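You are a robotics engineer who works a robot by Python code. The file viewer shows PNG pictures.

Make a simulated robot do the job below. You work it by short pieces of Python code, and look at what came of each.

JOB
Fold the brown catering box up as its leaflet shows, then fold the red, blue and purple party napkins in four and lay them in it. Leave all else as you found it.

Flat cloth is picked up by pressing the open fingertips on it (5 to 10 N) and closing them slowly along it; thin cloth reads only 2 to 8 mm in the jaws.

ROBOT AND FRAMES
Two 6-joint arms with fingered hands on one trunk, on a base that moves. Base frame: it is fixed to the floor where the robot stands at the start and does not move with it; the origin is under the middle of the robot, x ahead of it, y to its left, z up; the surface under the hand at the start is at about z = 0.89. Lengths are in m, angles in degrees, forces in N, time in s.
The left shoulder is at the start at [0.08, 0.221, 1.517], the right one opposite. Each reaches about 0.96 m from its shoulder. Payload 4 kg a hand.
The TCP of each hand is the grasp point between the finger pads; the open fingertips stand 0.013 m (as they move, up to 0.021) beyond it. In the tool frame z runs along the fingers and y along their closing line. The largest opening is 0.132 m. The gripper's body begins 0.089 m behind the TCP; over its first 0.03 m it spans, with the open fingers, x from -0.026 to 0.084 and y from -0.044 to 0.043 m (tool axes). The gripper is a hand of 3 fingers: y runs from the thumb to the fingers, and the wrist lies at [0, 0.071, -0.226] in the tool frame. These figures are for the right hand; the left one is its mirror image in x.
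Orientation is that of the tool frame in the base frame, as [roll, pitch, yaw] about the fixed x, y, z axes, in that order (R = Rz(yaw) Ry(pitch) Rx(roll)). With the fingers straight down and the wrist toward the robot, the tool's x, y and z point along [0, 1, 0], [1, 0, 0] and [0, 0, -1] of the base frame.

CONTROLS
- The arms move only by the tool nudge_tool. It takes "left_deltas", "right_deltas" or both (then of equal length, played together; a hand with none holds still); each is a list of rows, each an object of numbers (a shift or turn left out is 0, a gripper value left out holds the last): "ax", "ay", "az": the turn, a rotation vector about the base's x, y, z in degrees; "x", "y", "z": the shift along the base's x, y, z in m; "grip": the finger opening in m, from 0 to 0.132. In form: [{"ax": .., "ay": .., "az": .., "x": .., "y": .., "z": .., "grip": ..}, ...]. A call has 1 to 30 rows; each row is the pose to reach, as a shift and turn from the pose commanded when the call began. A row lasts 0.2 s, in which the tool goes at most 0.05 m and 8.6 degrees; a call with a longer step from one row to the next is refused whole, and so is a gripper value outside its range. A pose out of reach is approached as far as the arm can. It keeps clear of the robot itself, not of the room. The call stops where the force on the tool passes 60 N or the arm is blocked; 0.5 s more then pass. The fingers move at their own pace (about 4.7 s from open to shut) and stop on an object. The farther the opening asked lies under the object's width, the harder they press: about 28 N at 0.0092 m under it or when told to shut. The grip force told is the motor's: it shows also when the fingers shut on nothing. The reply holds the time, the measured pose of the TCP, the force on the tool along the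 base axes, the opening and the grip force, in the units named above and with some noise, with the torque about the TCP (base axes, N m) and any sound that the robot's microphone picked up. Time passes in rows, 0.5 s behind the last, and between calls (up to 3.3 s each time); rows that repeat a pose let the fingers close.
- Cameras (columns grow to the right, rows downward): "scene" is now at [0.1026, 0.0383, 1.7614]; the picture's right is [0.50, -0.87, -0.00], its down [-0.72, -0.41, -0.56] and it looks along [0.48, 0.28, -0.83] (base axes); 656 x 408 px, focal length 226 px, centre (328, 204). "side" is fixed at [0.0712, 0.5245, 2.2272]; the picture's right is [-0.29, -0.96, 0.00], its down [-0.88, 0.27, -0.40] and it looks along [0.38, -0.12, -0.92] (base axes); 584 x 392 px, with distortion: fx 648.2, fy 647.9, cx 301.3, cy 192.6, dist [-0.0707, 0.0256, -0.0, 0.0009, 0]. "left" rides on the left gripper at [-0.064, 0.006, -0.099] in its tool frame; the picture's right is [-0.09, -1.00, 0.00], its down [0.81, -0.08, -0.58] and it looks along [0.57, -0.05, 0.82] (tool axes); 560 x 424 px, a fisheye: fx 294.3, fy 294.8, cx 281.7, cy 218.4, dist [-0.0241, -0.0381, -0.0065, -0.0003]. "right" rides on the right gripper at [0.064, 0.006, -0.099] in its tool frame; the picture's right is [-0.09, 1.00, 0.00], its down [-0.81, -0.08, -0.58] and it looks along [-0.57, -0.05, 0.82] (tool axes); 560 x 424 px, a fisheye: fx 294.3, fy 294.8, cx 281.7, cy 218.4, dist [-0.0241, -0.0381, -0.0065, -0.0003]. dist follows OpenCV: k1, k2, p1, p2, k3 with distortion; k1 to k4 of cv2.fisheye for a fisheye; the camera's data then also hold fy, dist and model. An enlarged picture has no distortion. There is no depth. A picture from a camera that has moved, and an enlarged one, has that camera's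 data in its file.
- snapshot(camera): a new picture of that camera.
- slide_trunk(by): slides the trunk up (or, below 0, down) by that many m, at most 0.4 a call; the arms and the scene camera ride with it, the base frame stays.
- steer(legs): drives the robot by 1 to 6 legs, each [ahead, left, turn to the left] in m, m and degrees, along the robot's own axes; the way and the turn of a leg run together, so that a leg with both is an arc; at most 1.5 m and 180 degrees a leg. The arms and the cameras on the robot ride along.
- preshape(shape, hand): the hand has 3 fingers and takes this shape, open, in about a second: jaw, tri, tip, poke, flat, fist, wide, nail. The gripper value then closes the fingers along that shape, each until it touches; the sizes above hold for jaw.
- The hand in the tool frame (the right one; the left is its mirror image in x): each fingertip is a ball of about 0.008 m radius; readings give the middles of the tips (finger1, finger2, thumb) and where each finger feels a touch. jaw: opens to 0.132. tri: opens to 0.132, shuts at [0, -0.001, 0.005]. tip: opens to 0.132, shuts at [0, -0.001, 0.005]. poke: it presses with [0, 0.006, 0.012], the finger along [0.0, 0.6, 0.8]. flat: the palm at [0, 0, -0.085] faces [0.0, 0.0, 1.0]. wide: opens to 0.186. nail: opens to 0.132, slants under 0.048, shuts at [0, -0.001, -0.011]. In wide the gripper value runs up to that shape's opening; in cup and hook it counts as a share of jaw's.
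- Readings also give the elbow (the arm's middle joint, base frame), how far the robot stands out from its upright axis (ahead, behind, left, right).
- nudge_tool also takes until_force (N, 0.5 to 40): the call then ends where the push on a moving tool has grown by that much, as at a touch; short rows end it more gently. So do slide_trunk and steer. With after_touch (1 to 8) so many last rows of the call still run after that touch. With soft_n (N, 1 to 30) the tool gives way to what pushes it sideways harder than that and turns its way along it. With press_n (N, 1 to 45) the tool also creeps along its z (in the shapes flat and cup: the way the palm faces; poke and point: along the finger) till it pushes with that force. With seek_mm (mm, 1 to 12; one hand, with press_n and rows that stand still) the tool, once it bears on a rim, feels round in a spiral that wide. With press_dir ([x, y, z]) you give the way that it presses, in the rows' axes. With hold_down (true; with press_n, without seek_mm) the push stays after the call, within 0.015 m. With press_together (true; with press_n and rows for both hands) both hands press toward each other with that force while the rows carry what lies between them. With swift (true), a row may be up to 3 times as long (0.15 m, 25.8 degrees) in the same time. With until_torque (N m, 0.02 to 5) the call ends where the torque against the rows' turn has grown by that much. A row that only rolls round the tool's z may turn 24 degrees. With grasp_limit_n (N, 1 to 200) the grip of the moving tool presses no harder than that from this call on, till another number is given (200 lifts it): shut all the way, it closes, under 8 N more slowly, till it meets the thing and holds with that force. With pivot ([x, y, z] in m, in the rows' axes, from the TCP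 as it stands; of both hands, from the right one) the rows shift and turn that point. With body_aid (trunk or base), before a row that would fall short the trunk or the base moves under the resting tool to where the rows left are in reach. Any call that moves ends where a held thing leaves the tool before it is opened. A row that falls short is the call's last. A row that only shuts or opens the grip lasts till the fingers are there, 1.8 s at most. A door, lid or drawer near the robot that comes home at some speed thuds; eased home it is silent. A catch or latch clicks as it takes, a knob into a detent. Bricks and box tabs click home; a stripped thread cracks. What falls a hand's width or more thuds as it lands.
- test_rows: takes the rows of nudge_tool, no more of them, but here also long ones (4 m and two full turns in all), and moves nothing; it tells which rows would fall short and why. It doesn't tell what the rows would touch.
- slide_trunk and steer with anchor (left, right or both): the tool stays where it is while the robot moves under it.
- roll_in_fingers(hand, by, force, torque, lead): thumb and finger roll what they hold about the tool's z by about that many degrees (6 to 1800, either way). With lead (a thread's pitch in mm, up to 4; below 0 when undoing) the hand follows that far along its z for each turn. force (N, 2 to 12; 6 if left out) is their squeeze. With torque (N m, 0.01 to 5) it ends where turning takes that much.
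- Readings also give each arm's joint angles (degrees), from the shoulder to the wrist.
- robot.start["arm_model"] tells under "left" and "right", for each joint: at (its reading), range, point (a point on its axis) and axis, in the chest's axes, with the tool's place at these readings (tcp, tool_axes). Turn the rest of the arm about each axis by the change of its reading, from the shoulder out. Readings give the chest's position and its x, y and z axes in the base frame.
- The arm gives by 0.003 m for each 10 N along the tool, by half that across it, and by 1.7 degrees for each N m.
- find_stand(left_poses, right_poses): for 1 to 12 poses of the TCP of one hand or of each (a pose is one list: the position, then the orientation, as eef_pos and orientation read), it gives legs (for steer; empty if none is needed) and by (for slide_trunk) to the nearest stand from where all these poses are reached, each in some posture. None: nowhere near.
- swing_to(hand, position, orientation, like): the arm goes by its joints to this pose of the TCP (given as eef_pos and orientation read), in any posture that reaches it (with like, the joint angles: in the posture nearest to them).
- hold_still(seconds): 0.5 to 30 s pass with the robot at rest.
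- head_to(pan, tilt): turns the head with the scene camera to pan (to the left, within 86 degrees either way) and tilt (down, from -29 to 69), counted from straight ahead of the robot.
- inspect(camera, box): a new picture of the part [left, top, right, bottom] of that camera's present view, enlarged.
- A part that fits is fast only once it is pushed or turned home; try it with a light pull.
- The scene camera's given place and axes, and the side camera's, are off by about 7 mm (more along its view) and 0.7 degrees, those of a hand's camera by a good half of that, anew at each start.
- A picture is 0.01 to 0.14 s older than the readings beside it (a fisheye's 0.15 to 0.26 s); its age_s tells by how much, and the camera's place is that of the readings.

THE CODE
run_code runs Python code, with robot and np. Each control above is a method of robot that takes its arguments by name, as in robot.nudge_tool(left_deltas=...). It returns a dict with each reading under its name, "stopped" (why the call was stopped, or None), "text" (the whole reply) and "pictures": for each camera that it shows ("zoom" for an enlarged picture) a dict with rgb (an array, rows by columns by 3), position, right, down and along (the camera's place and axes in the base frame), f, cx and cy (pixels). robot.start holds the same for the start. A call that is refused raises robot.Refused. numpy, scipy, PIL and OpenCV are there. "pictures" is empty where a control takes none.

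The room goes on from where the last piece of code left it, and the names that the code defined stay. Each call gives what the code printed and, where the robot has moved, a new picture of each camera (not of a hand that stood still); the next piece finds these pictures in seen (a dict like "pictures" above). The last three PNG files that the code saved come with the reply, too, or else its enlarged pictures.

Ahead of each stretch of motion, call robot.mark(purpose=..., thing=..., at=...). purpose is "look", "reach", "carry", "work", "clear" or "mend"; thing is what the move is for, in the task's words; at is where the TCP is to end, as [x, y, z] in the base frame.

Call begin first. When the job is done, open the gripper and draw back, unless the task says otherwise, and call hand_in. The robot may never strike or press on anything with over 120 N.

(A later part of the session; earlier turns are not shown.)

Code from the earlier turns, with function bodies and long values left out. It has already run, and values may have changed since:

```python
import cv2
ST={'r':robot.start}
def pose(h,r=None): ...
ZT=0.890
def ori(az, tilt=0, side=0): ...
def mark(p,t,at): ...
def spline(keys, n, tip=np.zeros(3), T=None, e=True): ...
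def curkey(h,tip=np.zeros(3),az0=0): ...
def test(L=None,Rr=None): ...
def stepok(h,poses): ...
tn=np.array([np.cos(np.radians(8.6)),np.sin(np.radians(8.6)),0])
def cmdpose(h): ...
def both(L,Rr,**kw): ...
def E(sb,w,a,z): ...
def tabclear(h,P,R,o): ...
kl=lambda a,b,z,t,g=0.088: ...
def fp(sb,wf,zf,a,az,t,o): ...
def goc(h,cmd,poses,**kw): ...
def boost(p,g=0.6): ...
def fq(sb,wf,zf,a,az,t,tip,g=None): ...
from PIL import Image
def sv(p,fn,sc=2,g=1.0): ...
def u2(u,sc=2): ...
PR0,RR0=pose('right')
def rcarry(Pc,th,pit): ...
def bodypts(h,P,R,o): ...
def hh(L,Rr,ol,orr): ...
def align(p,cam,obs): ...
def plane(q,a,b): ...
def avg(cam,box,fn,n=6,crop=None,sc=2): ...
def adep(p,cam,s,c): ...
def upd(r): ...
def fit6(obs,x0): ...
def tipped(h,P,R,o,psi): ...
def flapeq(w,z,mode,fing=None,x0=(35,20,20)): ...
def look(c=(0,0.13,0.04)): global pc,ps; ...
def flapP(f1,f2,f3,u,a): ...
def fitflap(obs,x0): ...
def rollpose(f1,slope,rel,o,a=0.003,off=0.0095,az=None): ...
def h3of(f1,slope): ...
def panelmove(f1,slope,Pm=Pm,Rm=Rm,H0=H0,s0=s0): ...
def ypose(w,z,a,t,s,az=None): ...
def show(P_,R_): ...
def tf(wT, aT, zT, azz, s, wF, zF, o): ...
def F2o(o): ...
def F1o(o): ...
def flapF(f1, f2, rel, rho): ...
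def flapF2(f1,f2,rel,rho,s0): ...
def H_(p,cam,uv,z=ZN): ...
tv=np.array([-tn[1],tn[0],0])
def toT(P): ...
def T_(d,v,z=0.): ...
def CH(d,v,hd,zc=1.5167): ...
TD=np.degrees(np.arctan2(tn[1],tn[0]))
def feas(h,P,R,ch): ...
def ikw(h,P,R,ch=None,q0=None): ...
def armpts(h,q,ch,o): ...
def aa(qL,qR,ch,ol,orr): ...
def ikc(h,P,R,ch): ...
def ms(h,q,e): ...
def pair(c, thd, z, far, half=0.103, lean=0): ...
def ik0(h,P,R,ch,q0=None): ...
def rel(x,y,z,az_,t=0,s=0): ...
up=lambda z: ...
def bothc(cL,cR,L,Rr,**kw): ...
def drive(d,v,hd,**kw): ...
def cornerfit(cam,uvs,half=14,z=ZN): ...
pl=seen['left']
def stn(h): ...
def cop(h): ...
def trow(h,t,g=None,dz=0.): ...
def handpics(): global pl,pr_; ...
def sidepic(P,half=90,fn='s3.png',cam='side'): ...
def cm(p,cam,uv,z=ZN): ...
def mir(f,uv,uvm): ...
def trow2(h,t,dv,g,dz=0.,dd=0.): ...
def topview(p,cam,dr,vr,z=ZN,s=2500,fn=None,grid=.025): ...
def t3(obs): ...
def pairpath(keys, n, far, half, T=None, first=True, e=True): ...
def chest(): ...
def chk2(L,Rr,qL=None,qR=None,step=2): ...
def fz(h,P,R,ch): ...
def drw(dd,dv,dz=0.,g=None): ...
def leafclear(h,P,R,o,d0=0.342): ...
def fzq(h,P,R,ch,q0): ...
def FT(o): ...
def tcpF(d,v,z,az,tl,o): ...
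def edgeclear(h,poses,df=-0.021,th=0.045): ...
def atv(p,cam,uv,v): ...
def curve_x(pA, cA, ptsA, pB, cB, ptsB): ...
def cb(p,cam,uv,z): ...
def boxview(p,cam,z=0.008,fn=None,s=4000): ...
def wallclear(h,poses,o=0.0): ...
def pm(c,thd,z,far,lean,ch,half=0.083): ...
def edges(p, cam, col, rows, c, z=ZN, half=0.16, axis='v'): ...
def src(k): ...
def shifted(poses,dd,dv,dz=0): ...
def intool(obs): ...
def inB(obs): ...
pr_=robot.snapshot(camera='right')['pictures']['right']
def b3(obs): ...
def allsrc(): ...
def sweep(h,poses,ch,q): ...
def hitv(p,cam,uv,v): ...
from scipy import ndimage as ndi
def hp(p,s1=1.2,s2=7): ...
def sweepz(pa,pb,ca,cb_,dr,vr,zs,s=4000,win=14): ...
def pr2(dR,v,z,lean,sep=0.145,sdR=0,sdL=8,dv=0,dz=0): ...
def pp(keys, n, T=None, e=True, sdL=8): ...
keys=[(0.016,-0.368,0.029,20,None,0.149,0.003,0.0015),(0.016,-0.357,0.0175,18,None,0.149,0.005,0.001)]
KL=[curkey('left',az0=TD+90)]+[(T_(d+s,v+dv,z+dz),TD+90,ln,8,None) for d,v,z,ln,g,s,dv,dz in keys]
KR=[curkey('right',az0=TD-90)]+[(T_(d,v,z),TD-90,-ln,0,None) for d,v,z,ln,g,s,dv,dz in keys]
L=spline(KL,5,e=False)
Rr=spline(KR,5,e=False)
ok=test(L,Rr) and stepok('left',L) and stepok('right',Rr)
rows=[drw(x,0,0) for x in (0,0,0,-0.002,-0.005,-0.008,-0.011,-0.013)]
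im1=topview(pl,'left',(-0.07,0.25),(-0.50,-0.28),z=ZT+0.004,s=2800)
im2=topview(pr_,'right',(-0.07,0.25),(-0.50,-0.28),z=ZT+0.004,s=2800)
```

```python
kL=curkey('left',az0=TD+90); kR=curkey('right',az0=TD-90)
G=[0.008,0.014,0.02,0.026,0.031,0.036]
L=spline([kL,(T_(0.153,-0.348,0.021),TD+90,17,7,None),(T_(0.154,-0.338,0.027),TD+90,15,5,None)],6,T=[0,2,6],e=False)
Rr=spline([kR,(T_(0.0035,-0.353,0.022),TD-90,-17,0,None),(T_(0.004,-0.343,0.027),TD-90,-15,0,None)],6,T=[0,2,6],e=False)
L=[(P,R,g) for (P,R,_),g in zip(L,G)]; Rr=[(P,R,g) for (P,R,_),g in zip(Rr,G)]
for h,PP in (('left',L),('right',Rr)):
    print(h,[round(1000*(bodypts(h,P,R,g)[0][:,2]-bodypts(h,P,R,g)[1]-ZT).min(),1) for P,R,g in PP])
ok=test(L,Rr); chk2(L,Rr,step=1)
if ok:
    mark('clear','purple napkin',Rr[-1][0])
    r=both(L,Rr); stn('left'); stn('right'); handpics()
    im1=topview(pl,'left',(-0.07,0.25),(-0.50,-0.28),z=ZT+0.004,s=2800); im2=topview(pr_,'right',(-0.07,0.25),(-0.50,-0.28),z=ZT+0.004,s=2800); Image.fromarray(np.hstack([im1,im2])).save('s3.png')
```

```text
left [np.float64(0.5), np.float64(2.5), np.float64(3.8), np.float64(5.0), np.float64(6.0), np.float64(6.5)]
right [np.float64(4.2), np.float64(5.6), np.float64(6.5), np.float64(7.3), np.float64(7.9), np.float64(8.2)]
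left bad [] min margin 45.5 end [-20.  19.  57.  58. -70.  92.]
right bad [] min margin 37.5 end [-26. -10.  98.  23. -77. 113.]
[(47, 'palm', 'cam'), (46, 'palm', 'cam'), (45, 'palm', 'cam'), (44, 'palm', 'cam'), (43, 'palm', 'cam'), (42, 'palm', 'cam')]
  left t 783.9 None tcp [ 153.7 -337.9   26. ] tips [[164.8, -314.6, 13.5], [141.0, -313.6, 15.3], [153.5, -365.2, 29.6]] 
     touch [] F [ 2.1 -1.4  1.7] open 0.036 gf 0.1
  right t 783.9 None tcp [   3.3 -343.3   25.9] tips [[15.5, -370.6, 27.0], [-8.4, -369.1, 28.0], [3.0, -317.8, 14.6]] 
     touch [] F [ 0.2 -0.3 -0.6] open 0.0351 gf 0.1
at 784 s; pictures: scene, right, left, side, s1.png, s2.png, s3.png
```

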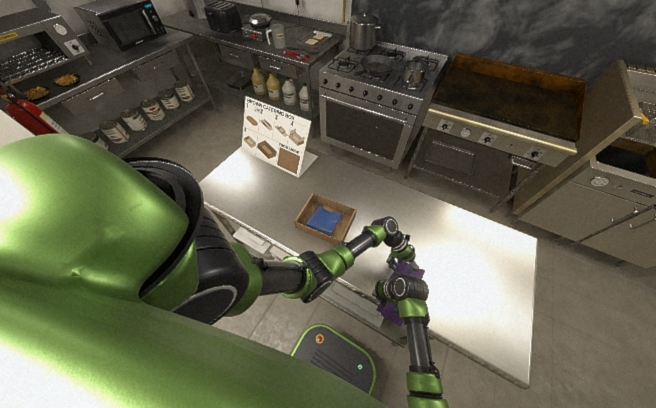

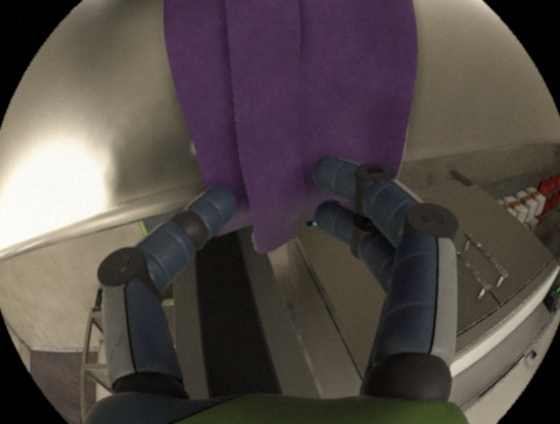

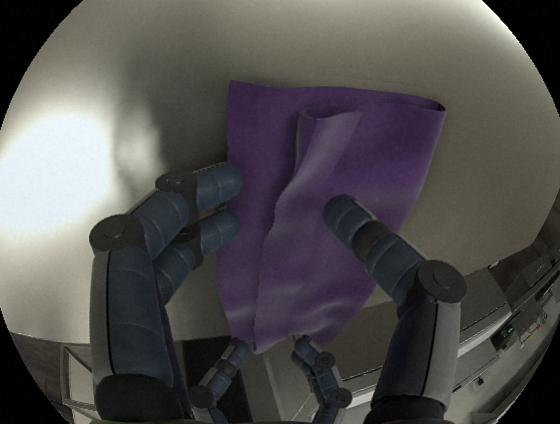

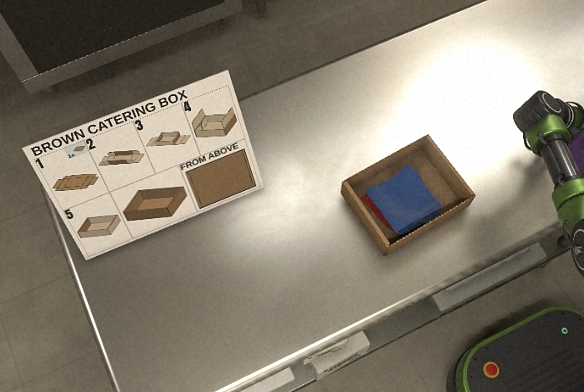

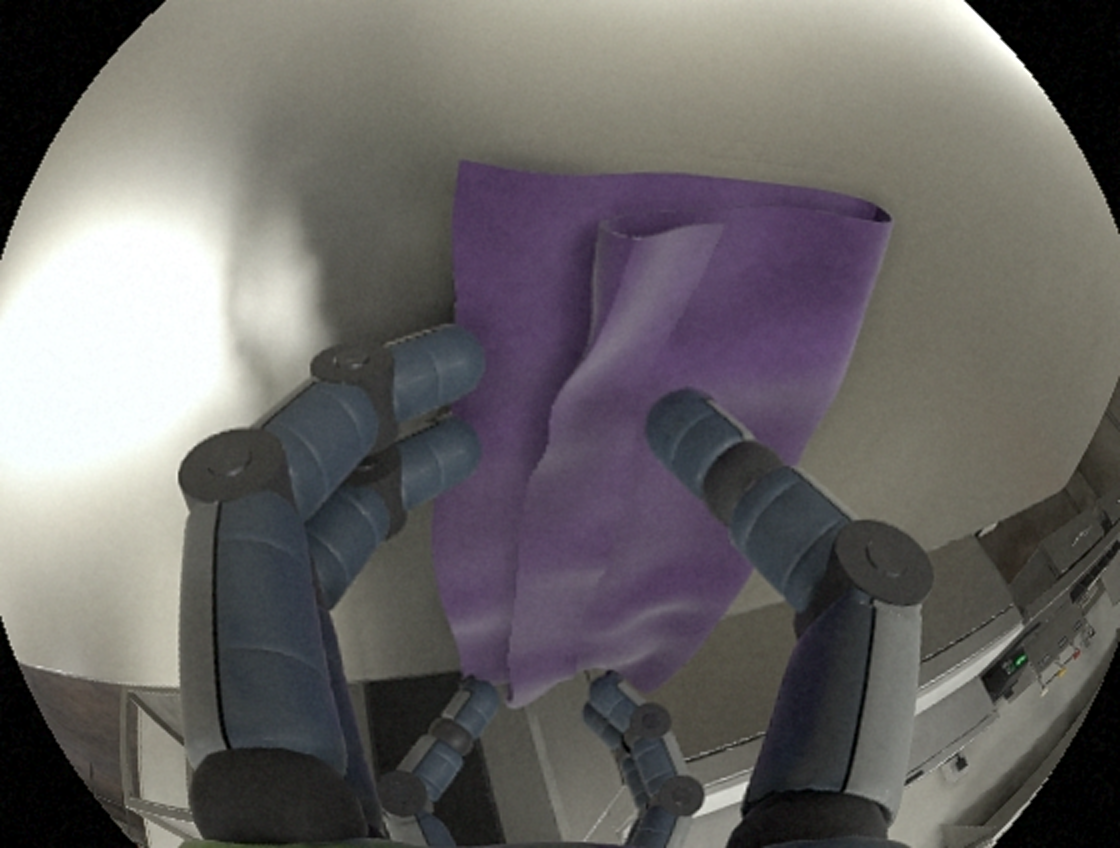

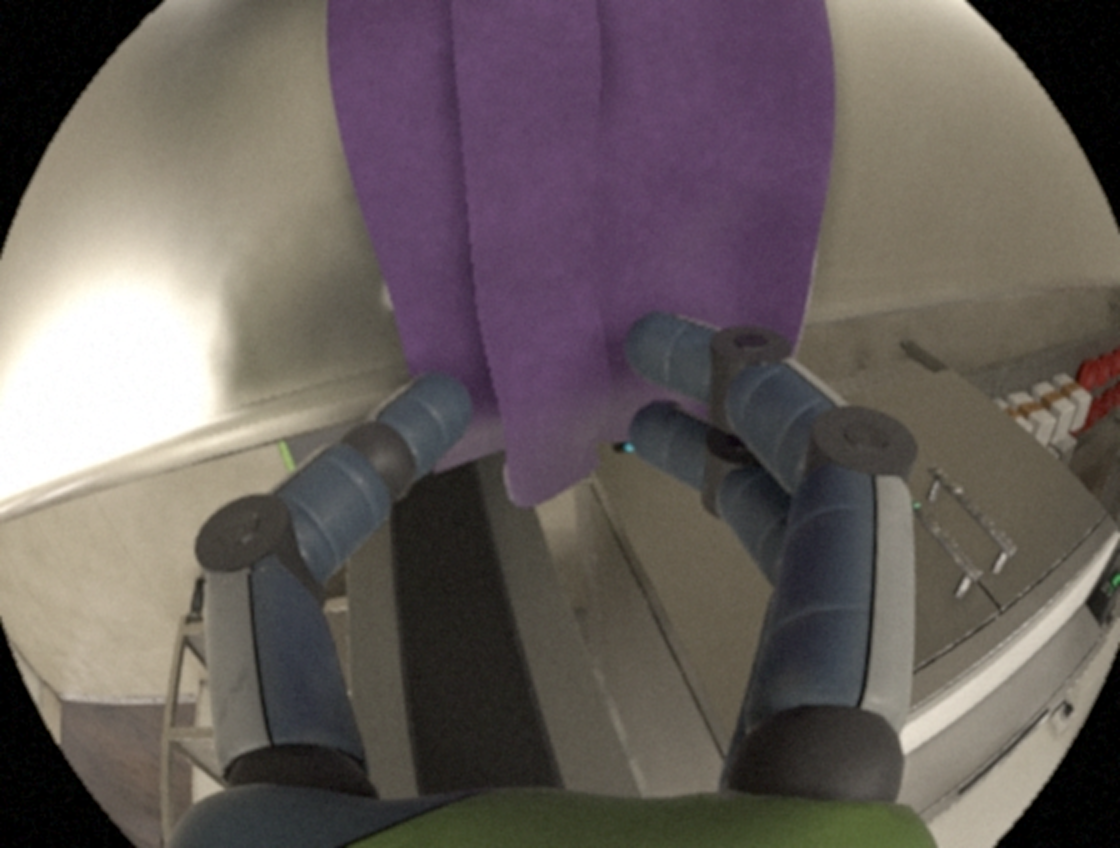

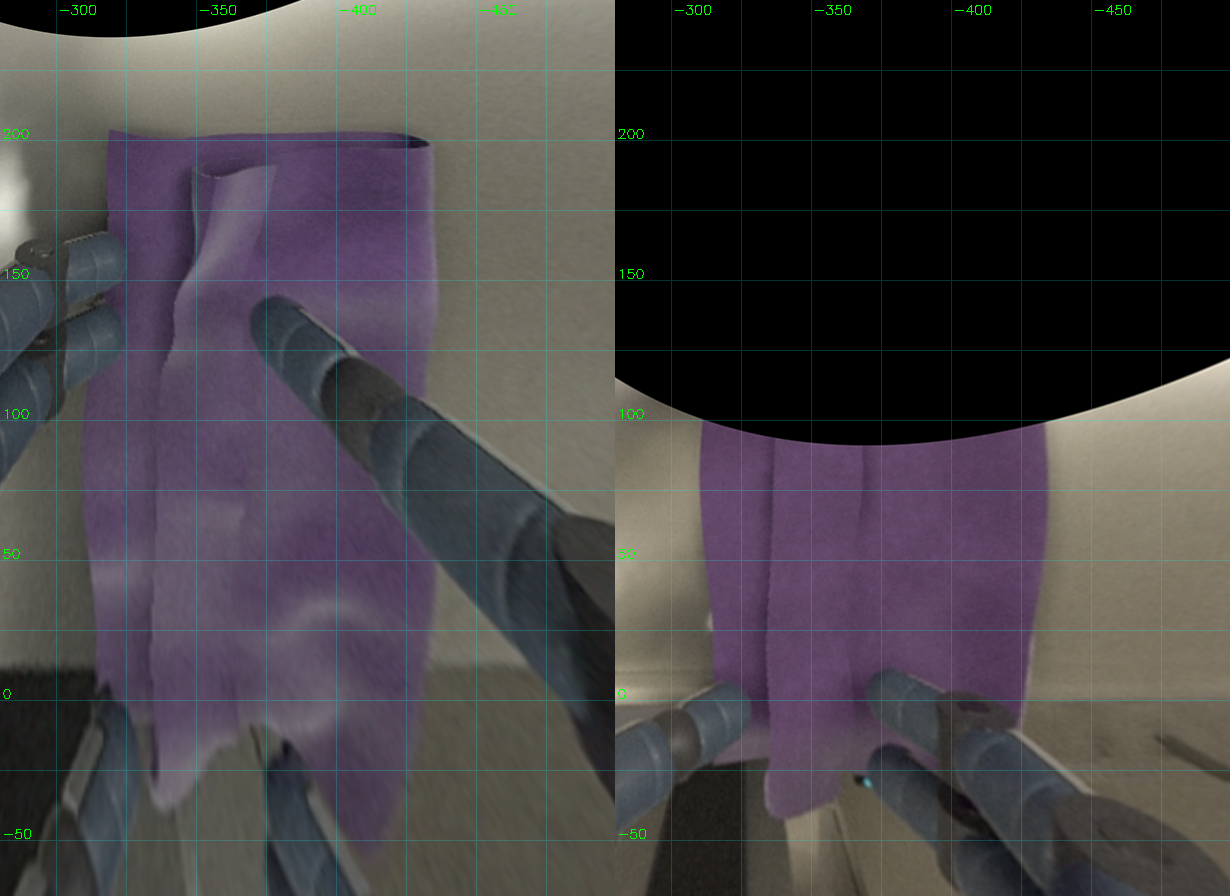

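```python
pz=robot.inspect(camera='left',box=[220,70,420,270])['pictures']['zoom']
pz2=robot.inspect(camera='right',box=[170,30,410,270])['pictures']['zoom']
def enh(im,k=3.0):
    g=im.astype(np.float32); m=ndi.gaussian_filter(g,(25,25,0)); return np.clip(m+k*(ndi.gaussian_filter(g,(1.2,1.2,0))-m),0,255).astype(np.uint8)
im1=topview(pz,'left',(0.08,0.21),(-0.43,-0.30),z=ZT+0.005,s=6500,grid=0.01); Image.fromarray(enh(im1,2.5)).save('s1.png')
im2=topview(pz2,'right',(-0.05,0.08),(-0.43,-0.30),z=ZT+0.004,s=6500,grid=0.01); Image.fromarray(enh(im2,2.5)).save('s2.png')
Image.fromarray(cv2.resize(boost(pz,0.6),None,fx=2,fy=2,interpolation=cv2.INTER_CUBIC)).save('s3.png')
print(ST['r']['left_fingertips'],ST['r']['right_fingertips'])
```

```text
[[-0.0117, 0.0257, 0.0049], [0.0122, 0.0263, 0.005], [-0.0001, -0.0273, 0.0038]] [[0.0121, 0.0267, 0.0059], [-0.0118, 0.0254, 0.0046], [-0.0001, -0.0276, 0.0043]]
at 784 s; pictures: s1.png, s2.png, s3.png
```

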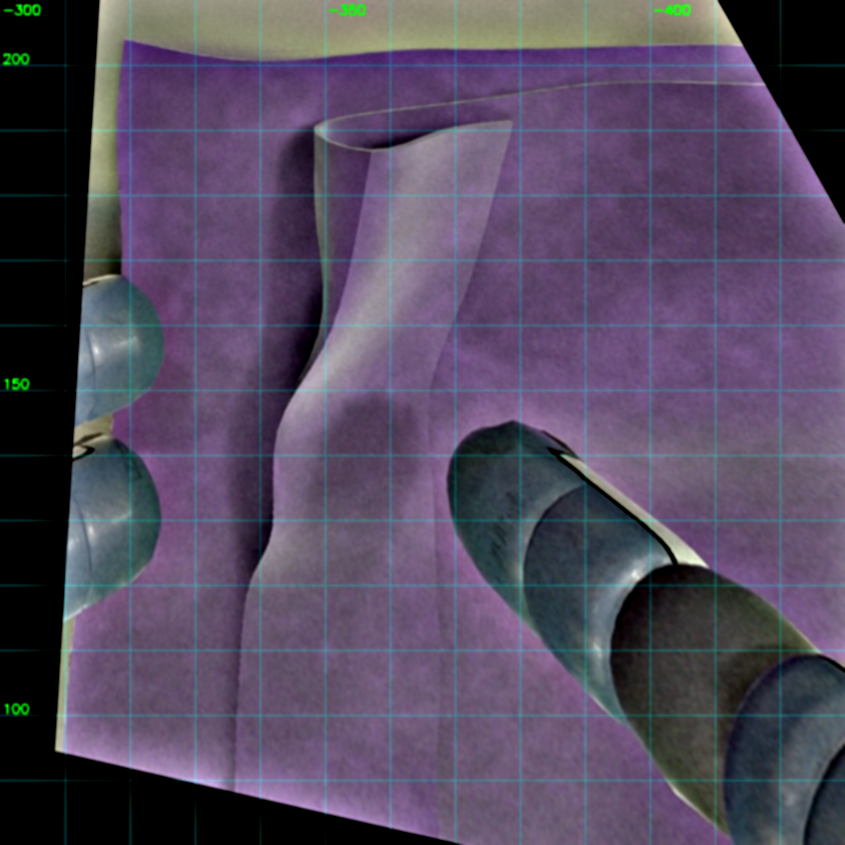

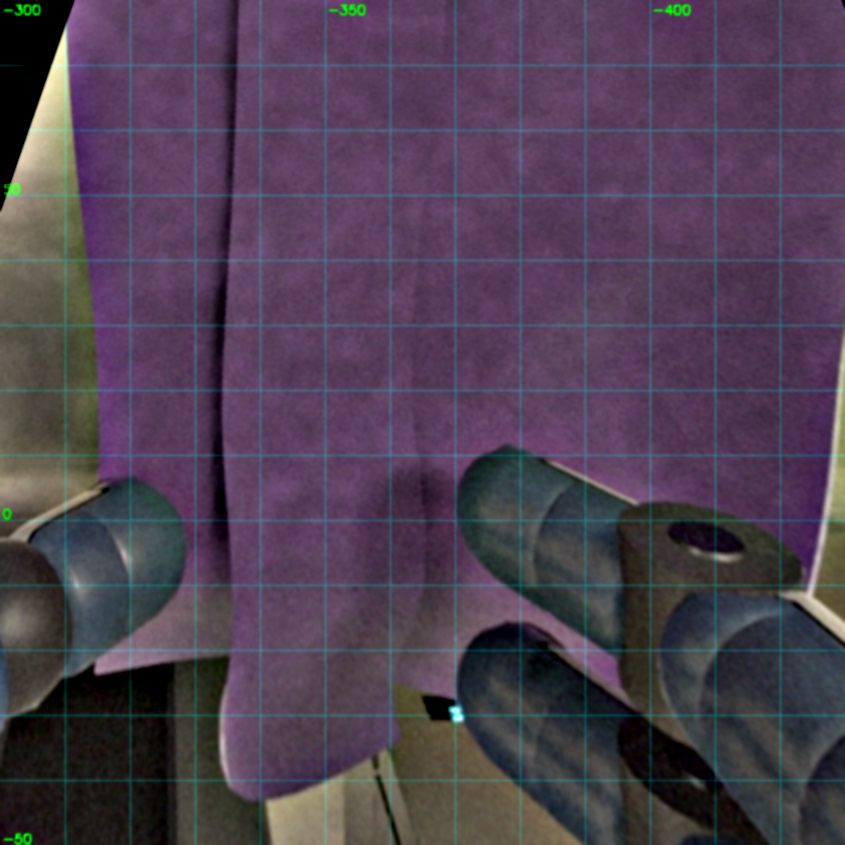

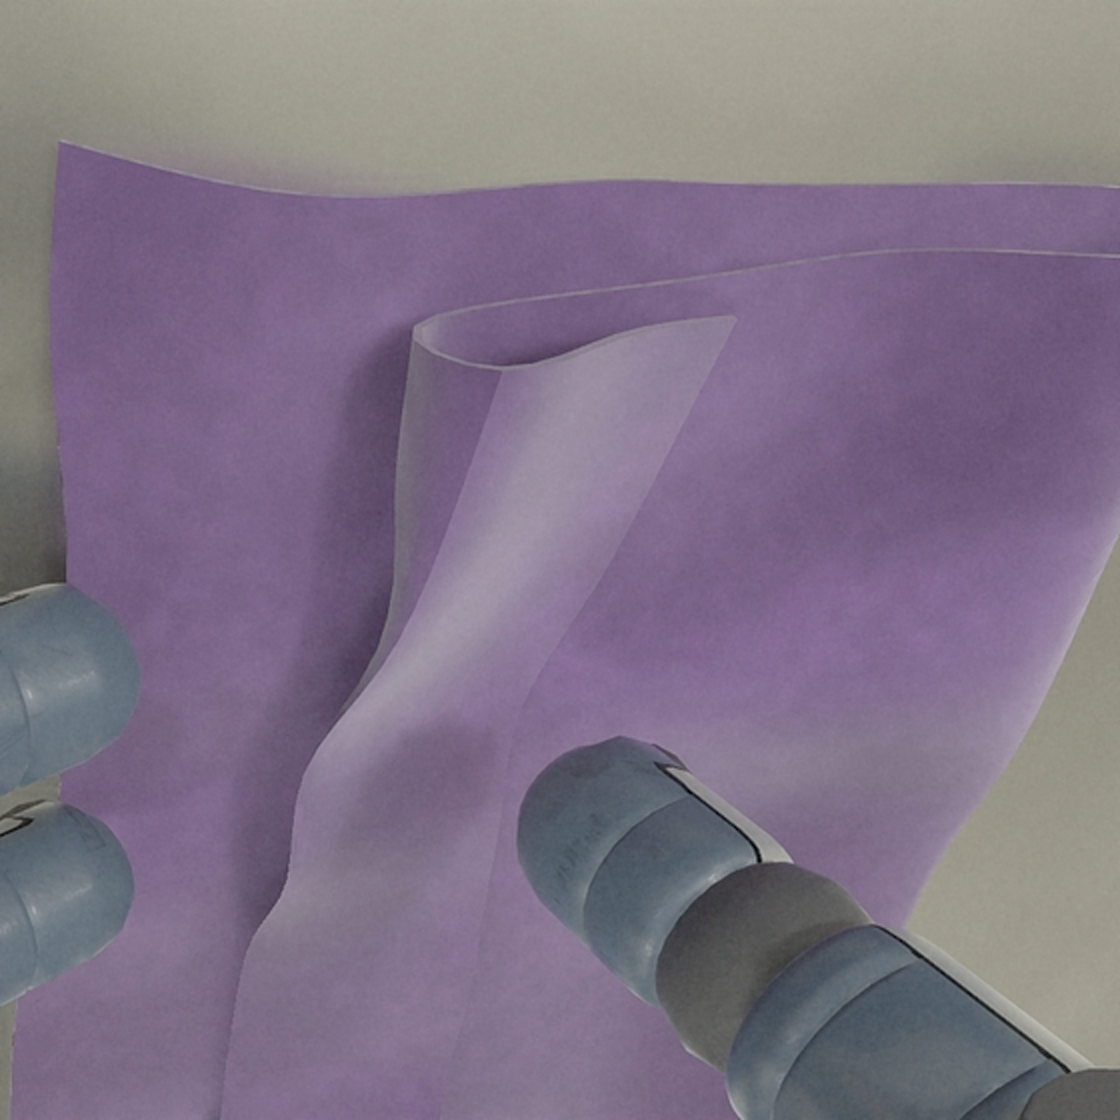

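```python
kL=curkey('left',az0=TD+90); kR=curkey('right',az0=TD-90); T=[0,2.5,6,8]
L=spline([kL,(T_(0.155,-0.346,0.036),TD+90,9,4,0.014),(T_(0.158,-0.372,0.031),TD+90,-1,2,0.014),(T_(0.158,-0.3755,0.021),TD+90,-3,2,0.014)],8,T=T,e=False)
Rr=spline([kR,(T_(0.005,-0.349,0.035),TD-90,-9,0,0.014),(T_(0.009,-0.370,0.031),TD-90,-1,0,0.014),(T_(0.009,-0.3725,0.021),TD-90,0,0,0.014)],8,T=T,e=False)
ok=test(L,Rr) and stepok('left',L) and stepok('right',Rr); chk2(L,Rr,step=1)
if ok:
    mark('mend','purple napkin',Rr[-1][0])
    r=both(L+[L[-1]],Rr+[Rr[-1]]); stn('left'); stn('right'); handpics()
    print(r['left_fingertips'],r['right_fingertips'])
    BASE={h:(np.array(r[h+'_ft_force']),np.array(r[h+'_moment'])) for h in ('left','right')}
```

```text
left max step [0.009 3.357] 8
right max step [0.008 2.753] 8
left bad [] min margin 45.7 end [-31.  25.  51.  37. -62. 108.]
right bad [] min margin 34.4 end [-10. -13.  98.  40. -80.  94.]
[(42, 'palm', 'cam'), (41, 'palm', 'cam'), (40, 'palm', 'cam'), (38, 'ball', 'cam'), (35, 'ball', 'cam'), (34, 'ball', 'cam'), (34, 'ball', 'cam'), (34, 'ball', 'cam')]
  left t 786.1 None tcp [ 157.6 -376.    21.4] tips [[169.6, -360.9, 16.8], [146.0, -361.3, 17.1], [157.0, -391.8, 17.2]] 
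     touch [] F [ 1.8 -0.9  1.4] open 0.0136 gf 0.0
  right t 786.1 None tcp [   9.  -372.9   20.9] tips [[21.9, -387.7, 15.4], [-2.4, -387.3, 14.4], [8.9, -356.7, 16.4]] 
     touch [] F [ 0.5  0.2 -0.3] open 0.0142 gf 0.1
[[-0.0121, 0.0148, 0.0051], [0.0115, 0.0144, 0.0055], [0.0005, -0.016, 0.0033]] [[0.0129, 0.0148, 0.0055], [-0.0114, 0.0144, 0.0065], [-0.0001, -0.0162, 0.0045]]
at 786 s; pictures: scene, right, left, side, s1.png, s2.png
```

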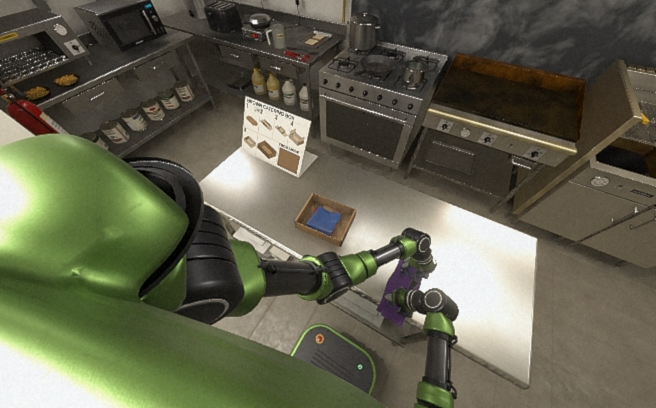

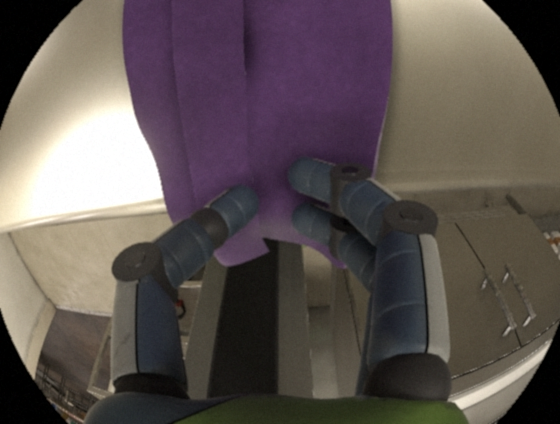

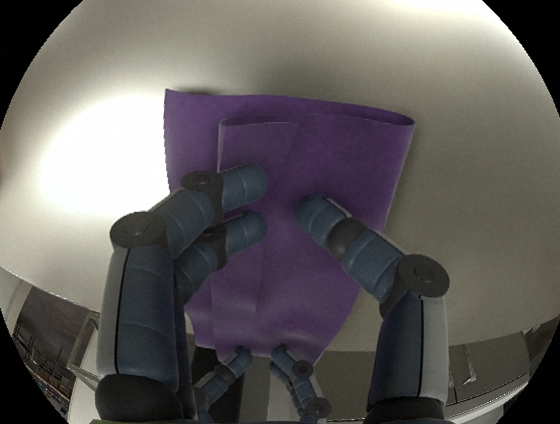

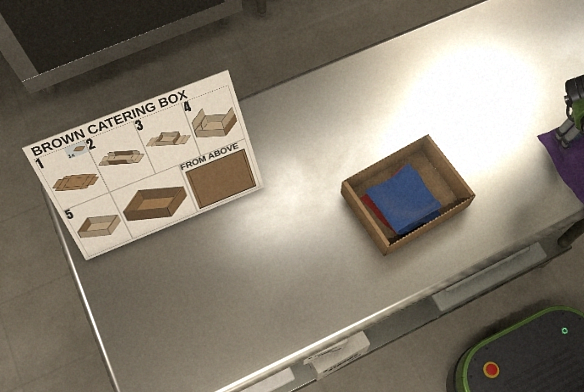

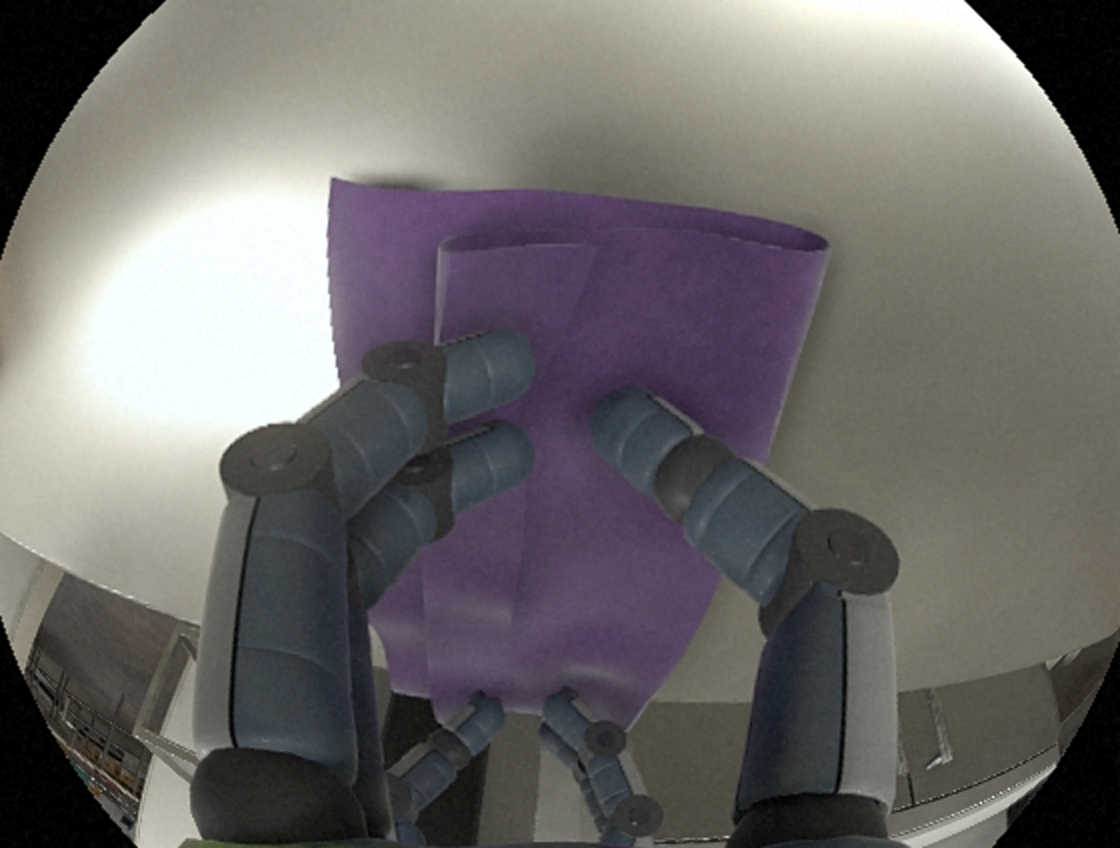

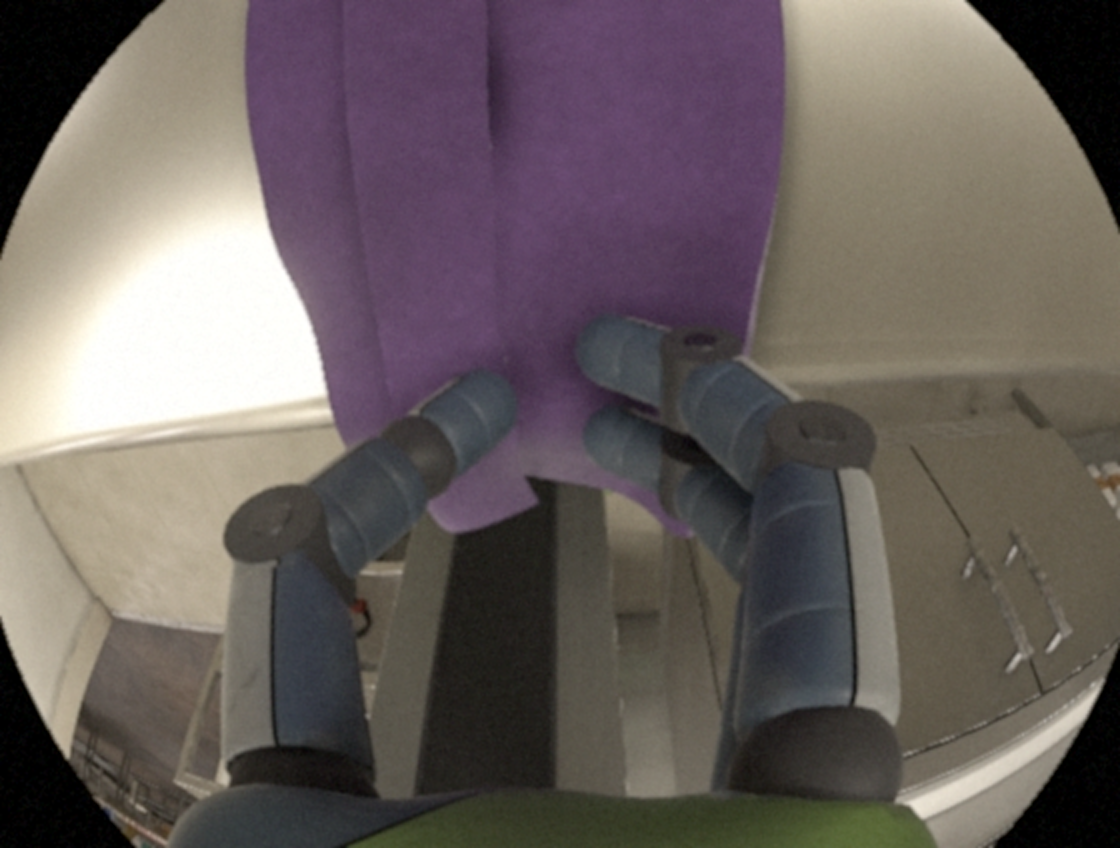

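```python
PL,RL=cmdpose('left'); PR,RR=cmdpose('right')
L=[(PL-up(z),RL,None) for z in (0.003,0.006,0.0065,0.0065,0.0065,0.0065)]
Rr=[(PR-up(z),ori(TD-90,-t,0),None) for z,t in ((0.003,1),(0.005,2),(0.0055,2),(0.0055,2),(0.0055,2),(0.0055,2))]
mark('mend','purple napkin',Rr[-1][0])
r=both(L,Rr,press_n=5,press_dir=[0,0,-1])
for h in ('left','right'): stn(h); cop(h)
```

```text
left t 787.6 None tcp [ 158.  -376.    15.6] tips [[170.0, -361.0, 10.9], [145.7, -360.9, 11.6], [157.4, -391.8, 11.5]] 
     touch [] F [ 1.2 -0.8  3.3] open 0.0142 gf 0.1
     left F tool [ 0.7  0.2 -1.9] M [ 0.037 -0.105 -0.025] cop y -21.1 tips [[-0.0121, 0.0148, 0.0051], [0.0122, 0.0149, 0.0052], [0.0005, -0.016, 0.0033]]
  right t 787.6 None tcp [   9.6 -372.2   15.9] tips [[22.5, -387.2, 10.8], [-1.3, -387.6, 11.2], [9.9, -356.7, 11.8]] 
     touch [] F [-0.2 -0.4  6.9] open 0.0139 gf 0.1
     right F tool [-0.7  0.8 -7.2] M [0.223 0.064 0.002] cop y -32.5 tips [[0.0129, 0.0148, 0.0055], [-0.0109, 0.0153, 0.0051], [0.0003, -0.0156, 0.0037]]
at 788 s; pictures: scene, right, left, side
```

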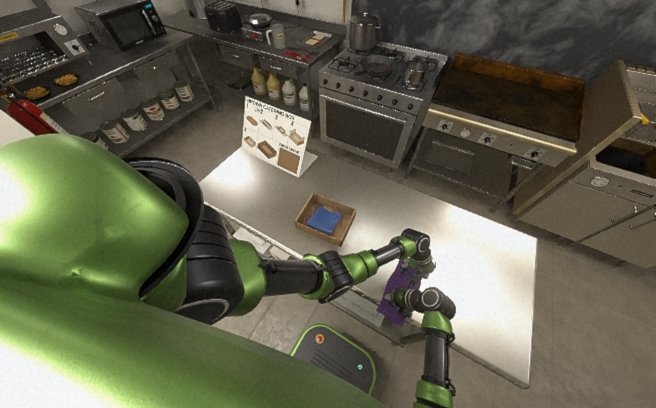

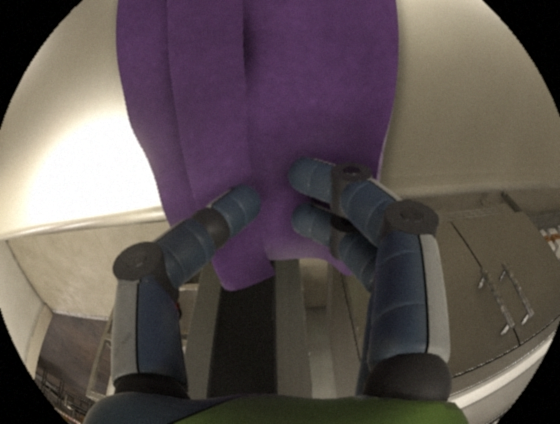

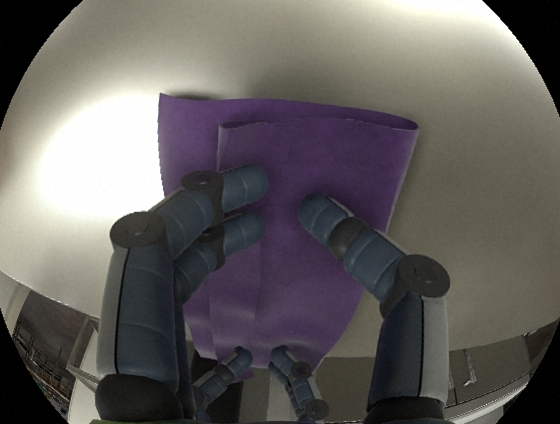

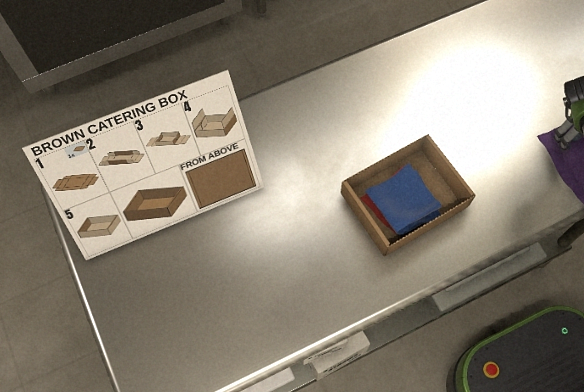

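```python
PL,RL=cmdpose('left'); PR,RR=cmdpose('right')
def spread(fr):
    L=[];Rr=[]
    for f in fr:
        gl=0.014+0.038*f; gr=0.014+0.046*f
        L.append((PL0+tv*(gl-0.014)/2-up(0.0005),ori(TD+90,-np.degrees(0.0023/(gl+0.017)),2),gl))
        Rr.append((PR0+tv*(gr-0.014)/2,ori(TD-90,-np.degrees(0.001/(gr+0.017)),0),gr))
    return L,Rr
PL0,PR0=PL.copy(),PR.copy()
L,Rr=spread([0,0,0.11,0.22,0.33,0.44,0.55])
mark('mend','purple napkin',PR0+tv*0.023)
r=both(L,Rr,press_n=5,press_dir=[0,0,-1])
for h in ('left','right'): stn(h); cop(h)
handpics()
im1=topview(pl,'left',(-0.07,0.25),(-0.48,-0.26),z=ZT+0.004,s=2800); im2=topview(pr_,'right',(-0.07,0.25),(-0.48,-0.26),z=ZT+0.004,s=2800); Image.fromarray(enh(np.hstack([im1,im2]),1.8)).save('s3.png')
```

```text
left t 789.7 None tcp [ 157.8 -365.8   14.6] tips [[169.6, -344.8, 12.4], [145.5, -345.3, 12.7], [157.5, -390.6, 10.3]] 
     touch [] F [ 1.5 -0.7  1.7] open 0.0345 gf 7.9
     left F tool [ 0.3  0.2 -0.3] M [ 0.042 -0.074 -0.012] cop y -156.0 tips [[-0.0119, 0.0209, 0.0028], [0.0122, 0.0204, 0.0033], [0.0002, -0.025, 0.0031]]
  right t 789.7 None tcp [   9.3 -360.2   15. ] tips [[20.9, -384.2, 10.7], [-2.2, -383.7, 11.2], [9.9, -330.8, 11.3]] 
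     touch [] F [ 0.5 -0.6  0.1] open 0.0391 gf 8.3
     right F tool [-0.   0.8 -0.4] M [0.148 0.022 0.01 ] cop y -419.8 tips [[0.0116, 0.0238, 0.0049], [-0.0115, 0.0234, 0.0044], [0.0005, -0.0295, 0.0029]]
at 791 s; pictures: scene, right, left, side, s1.png, s2.png, s3.png
```

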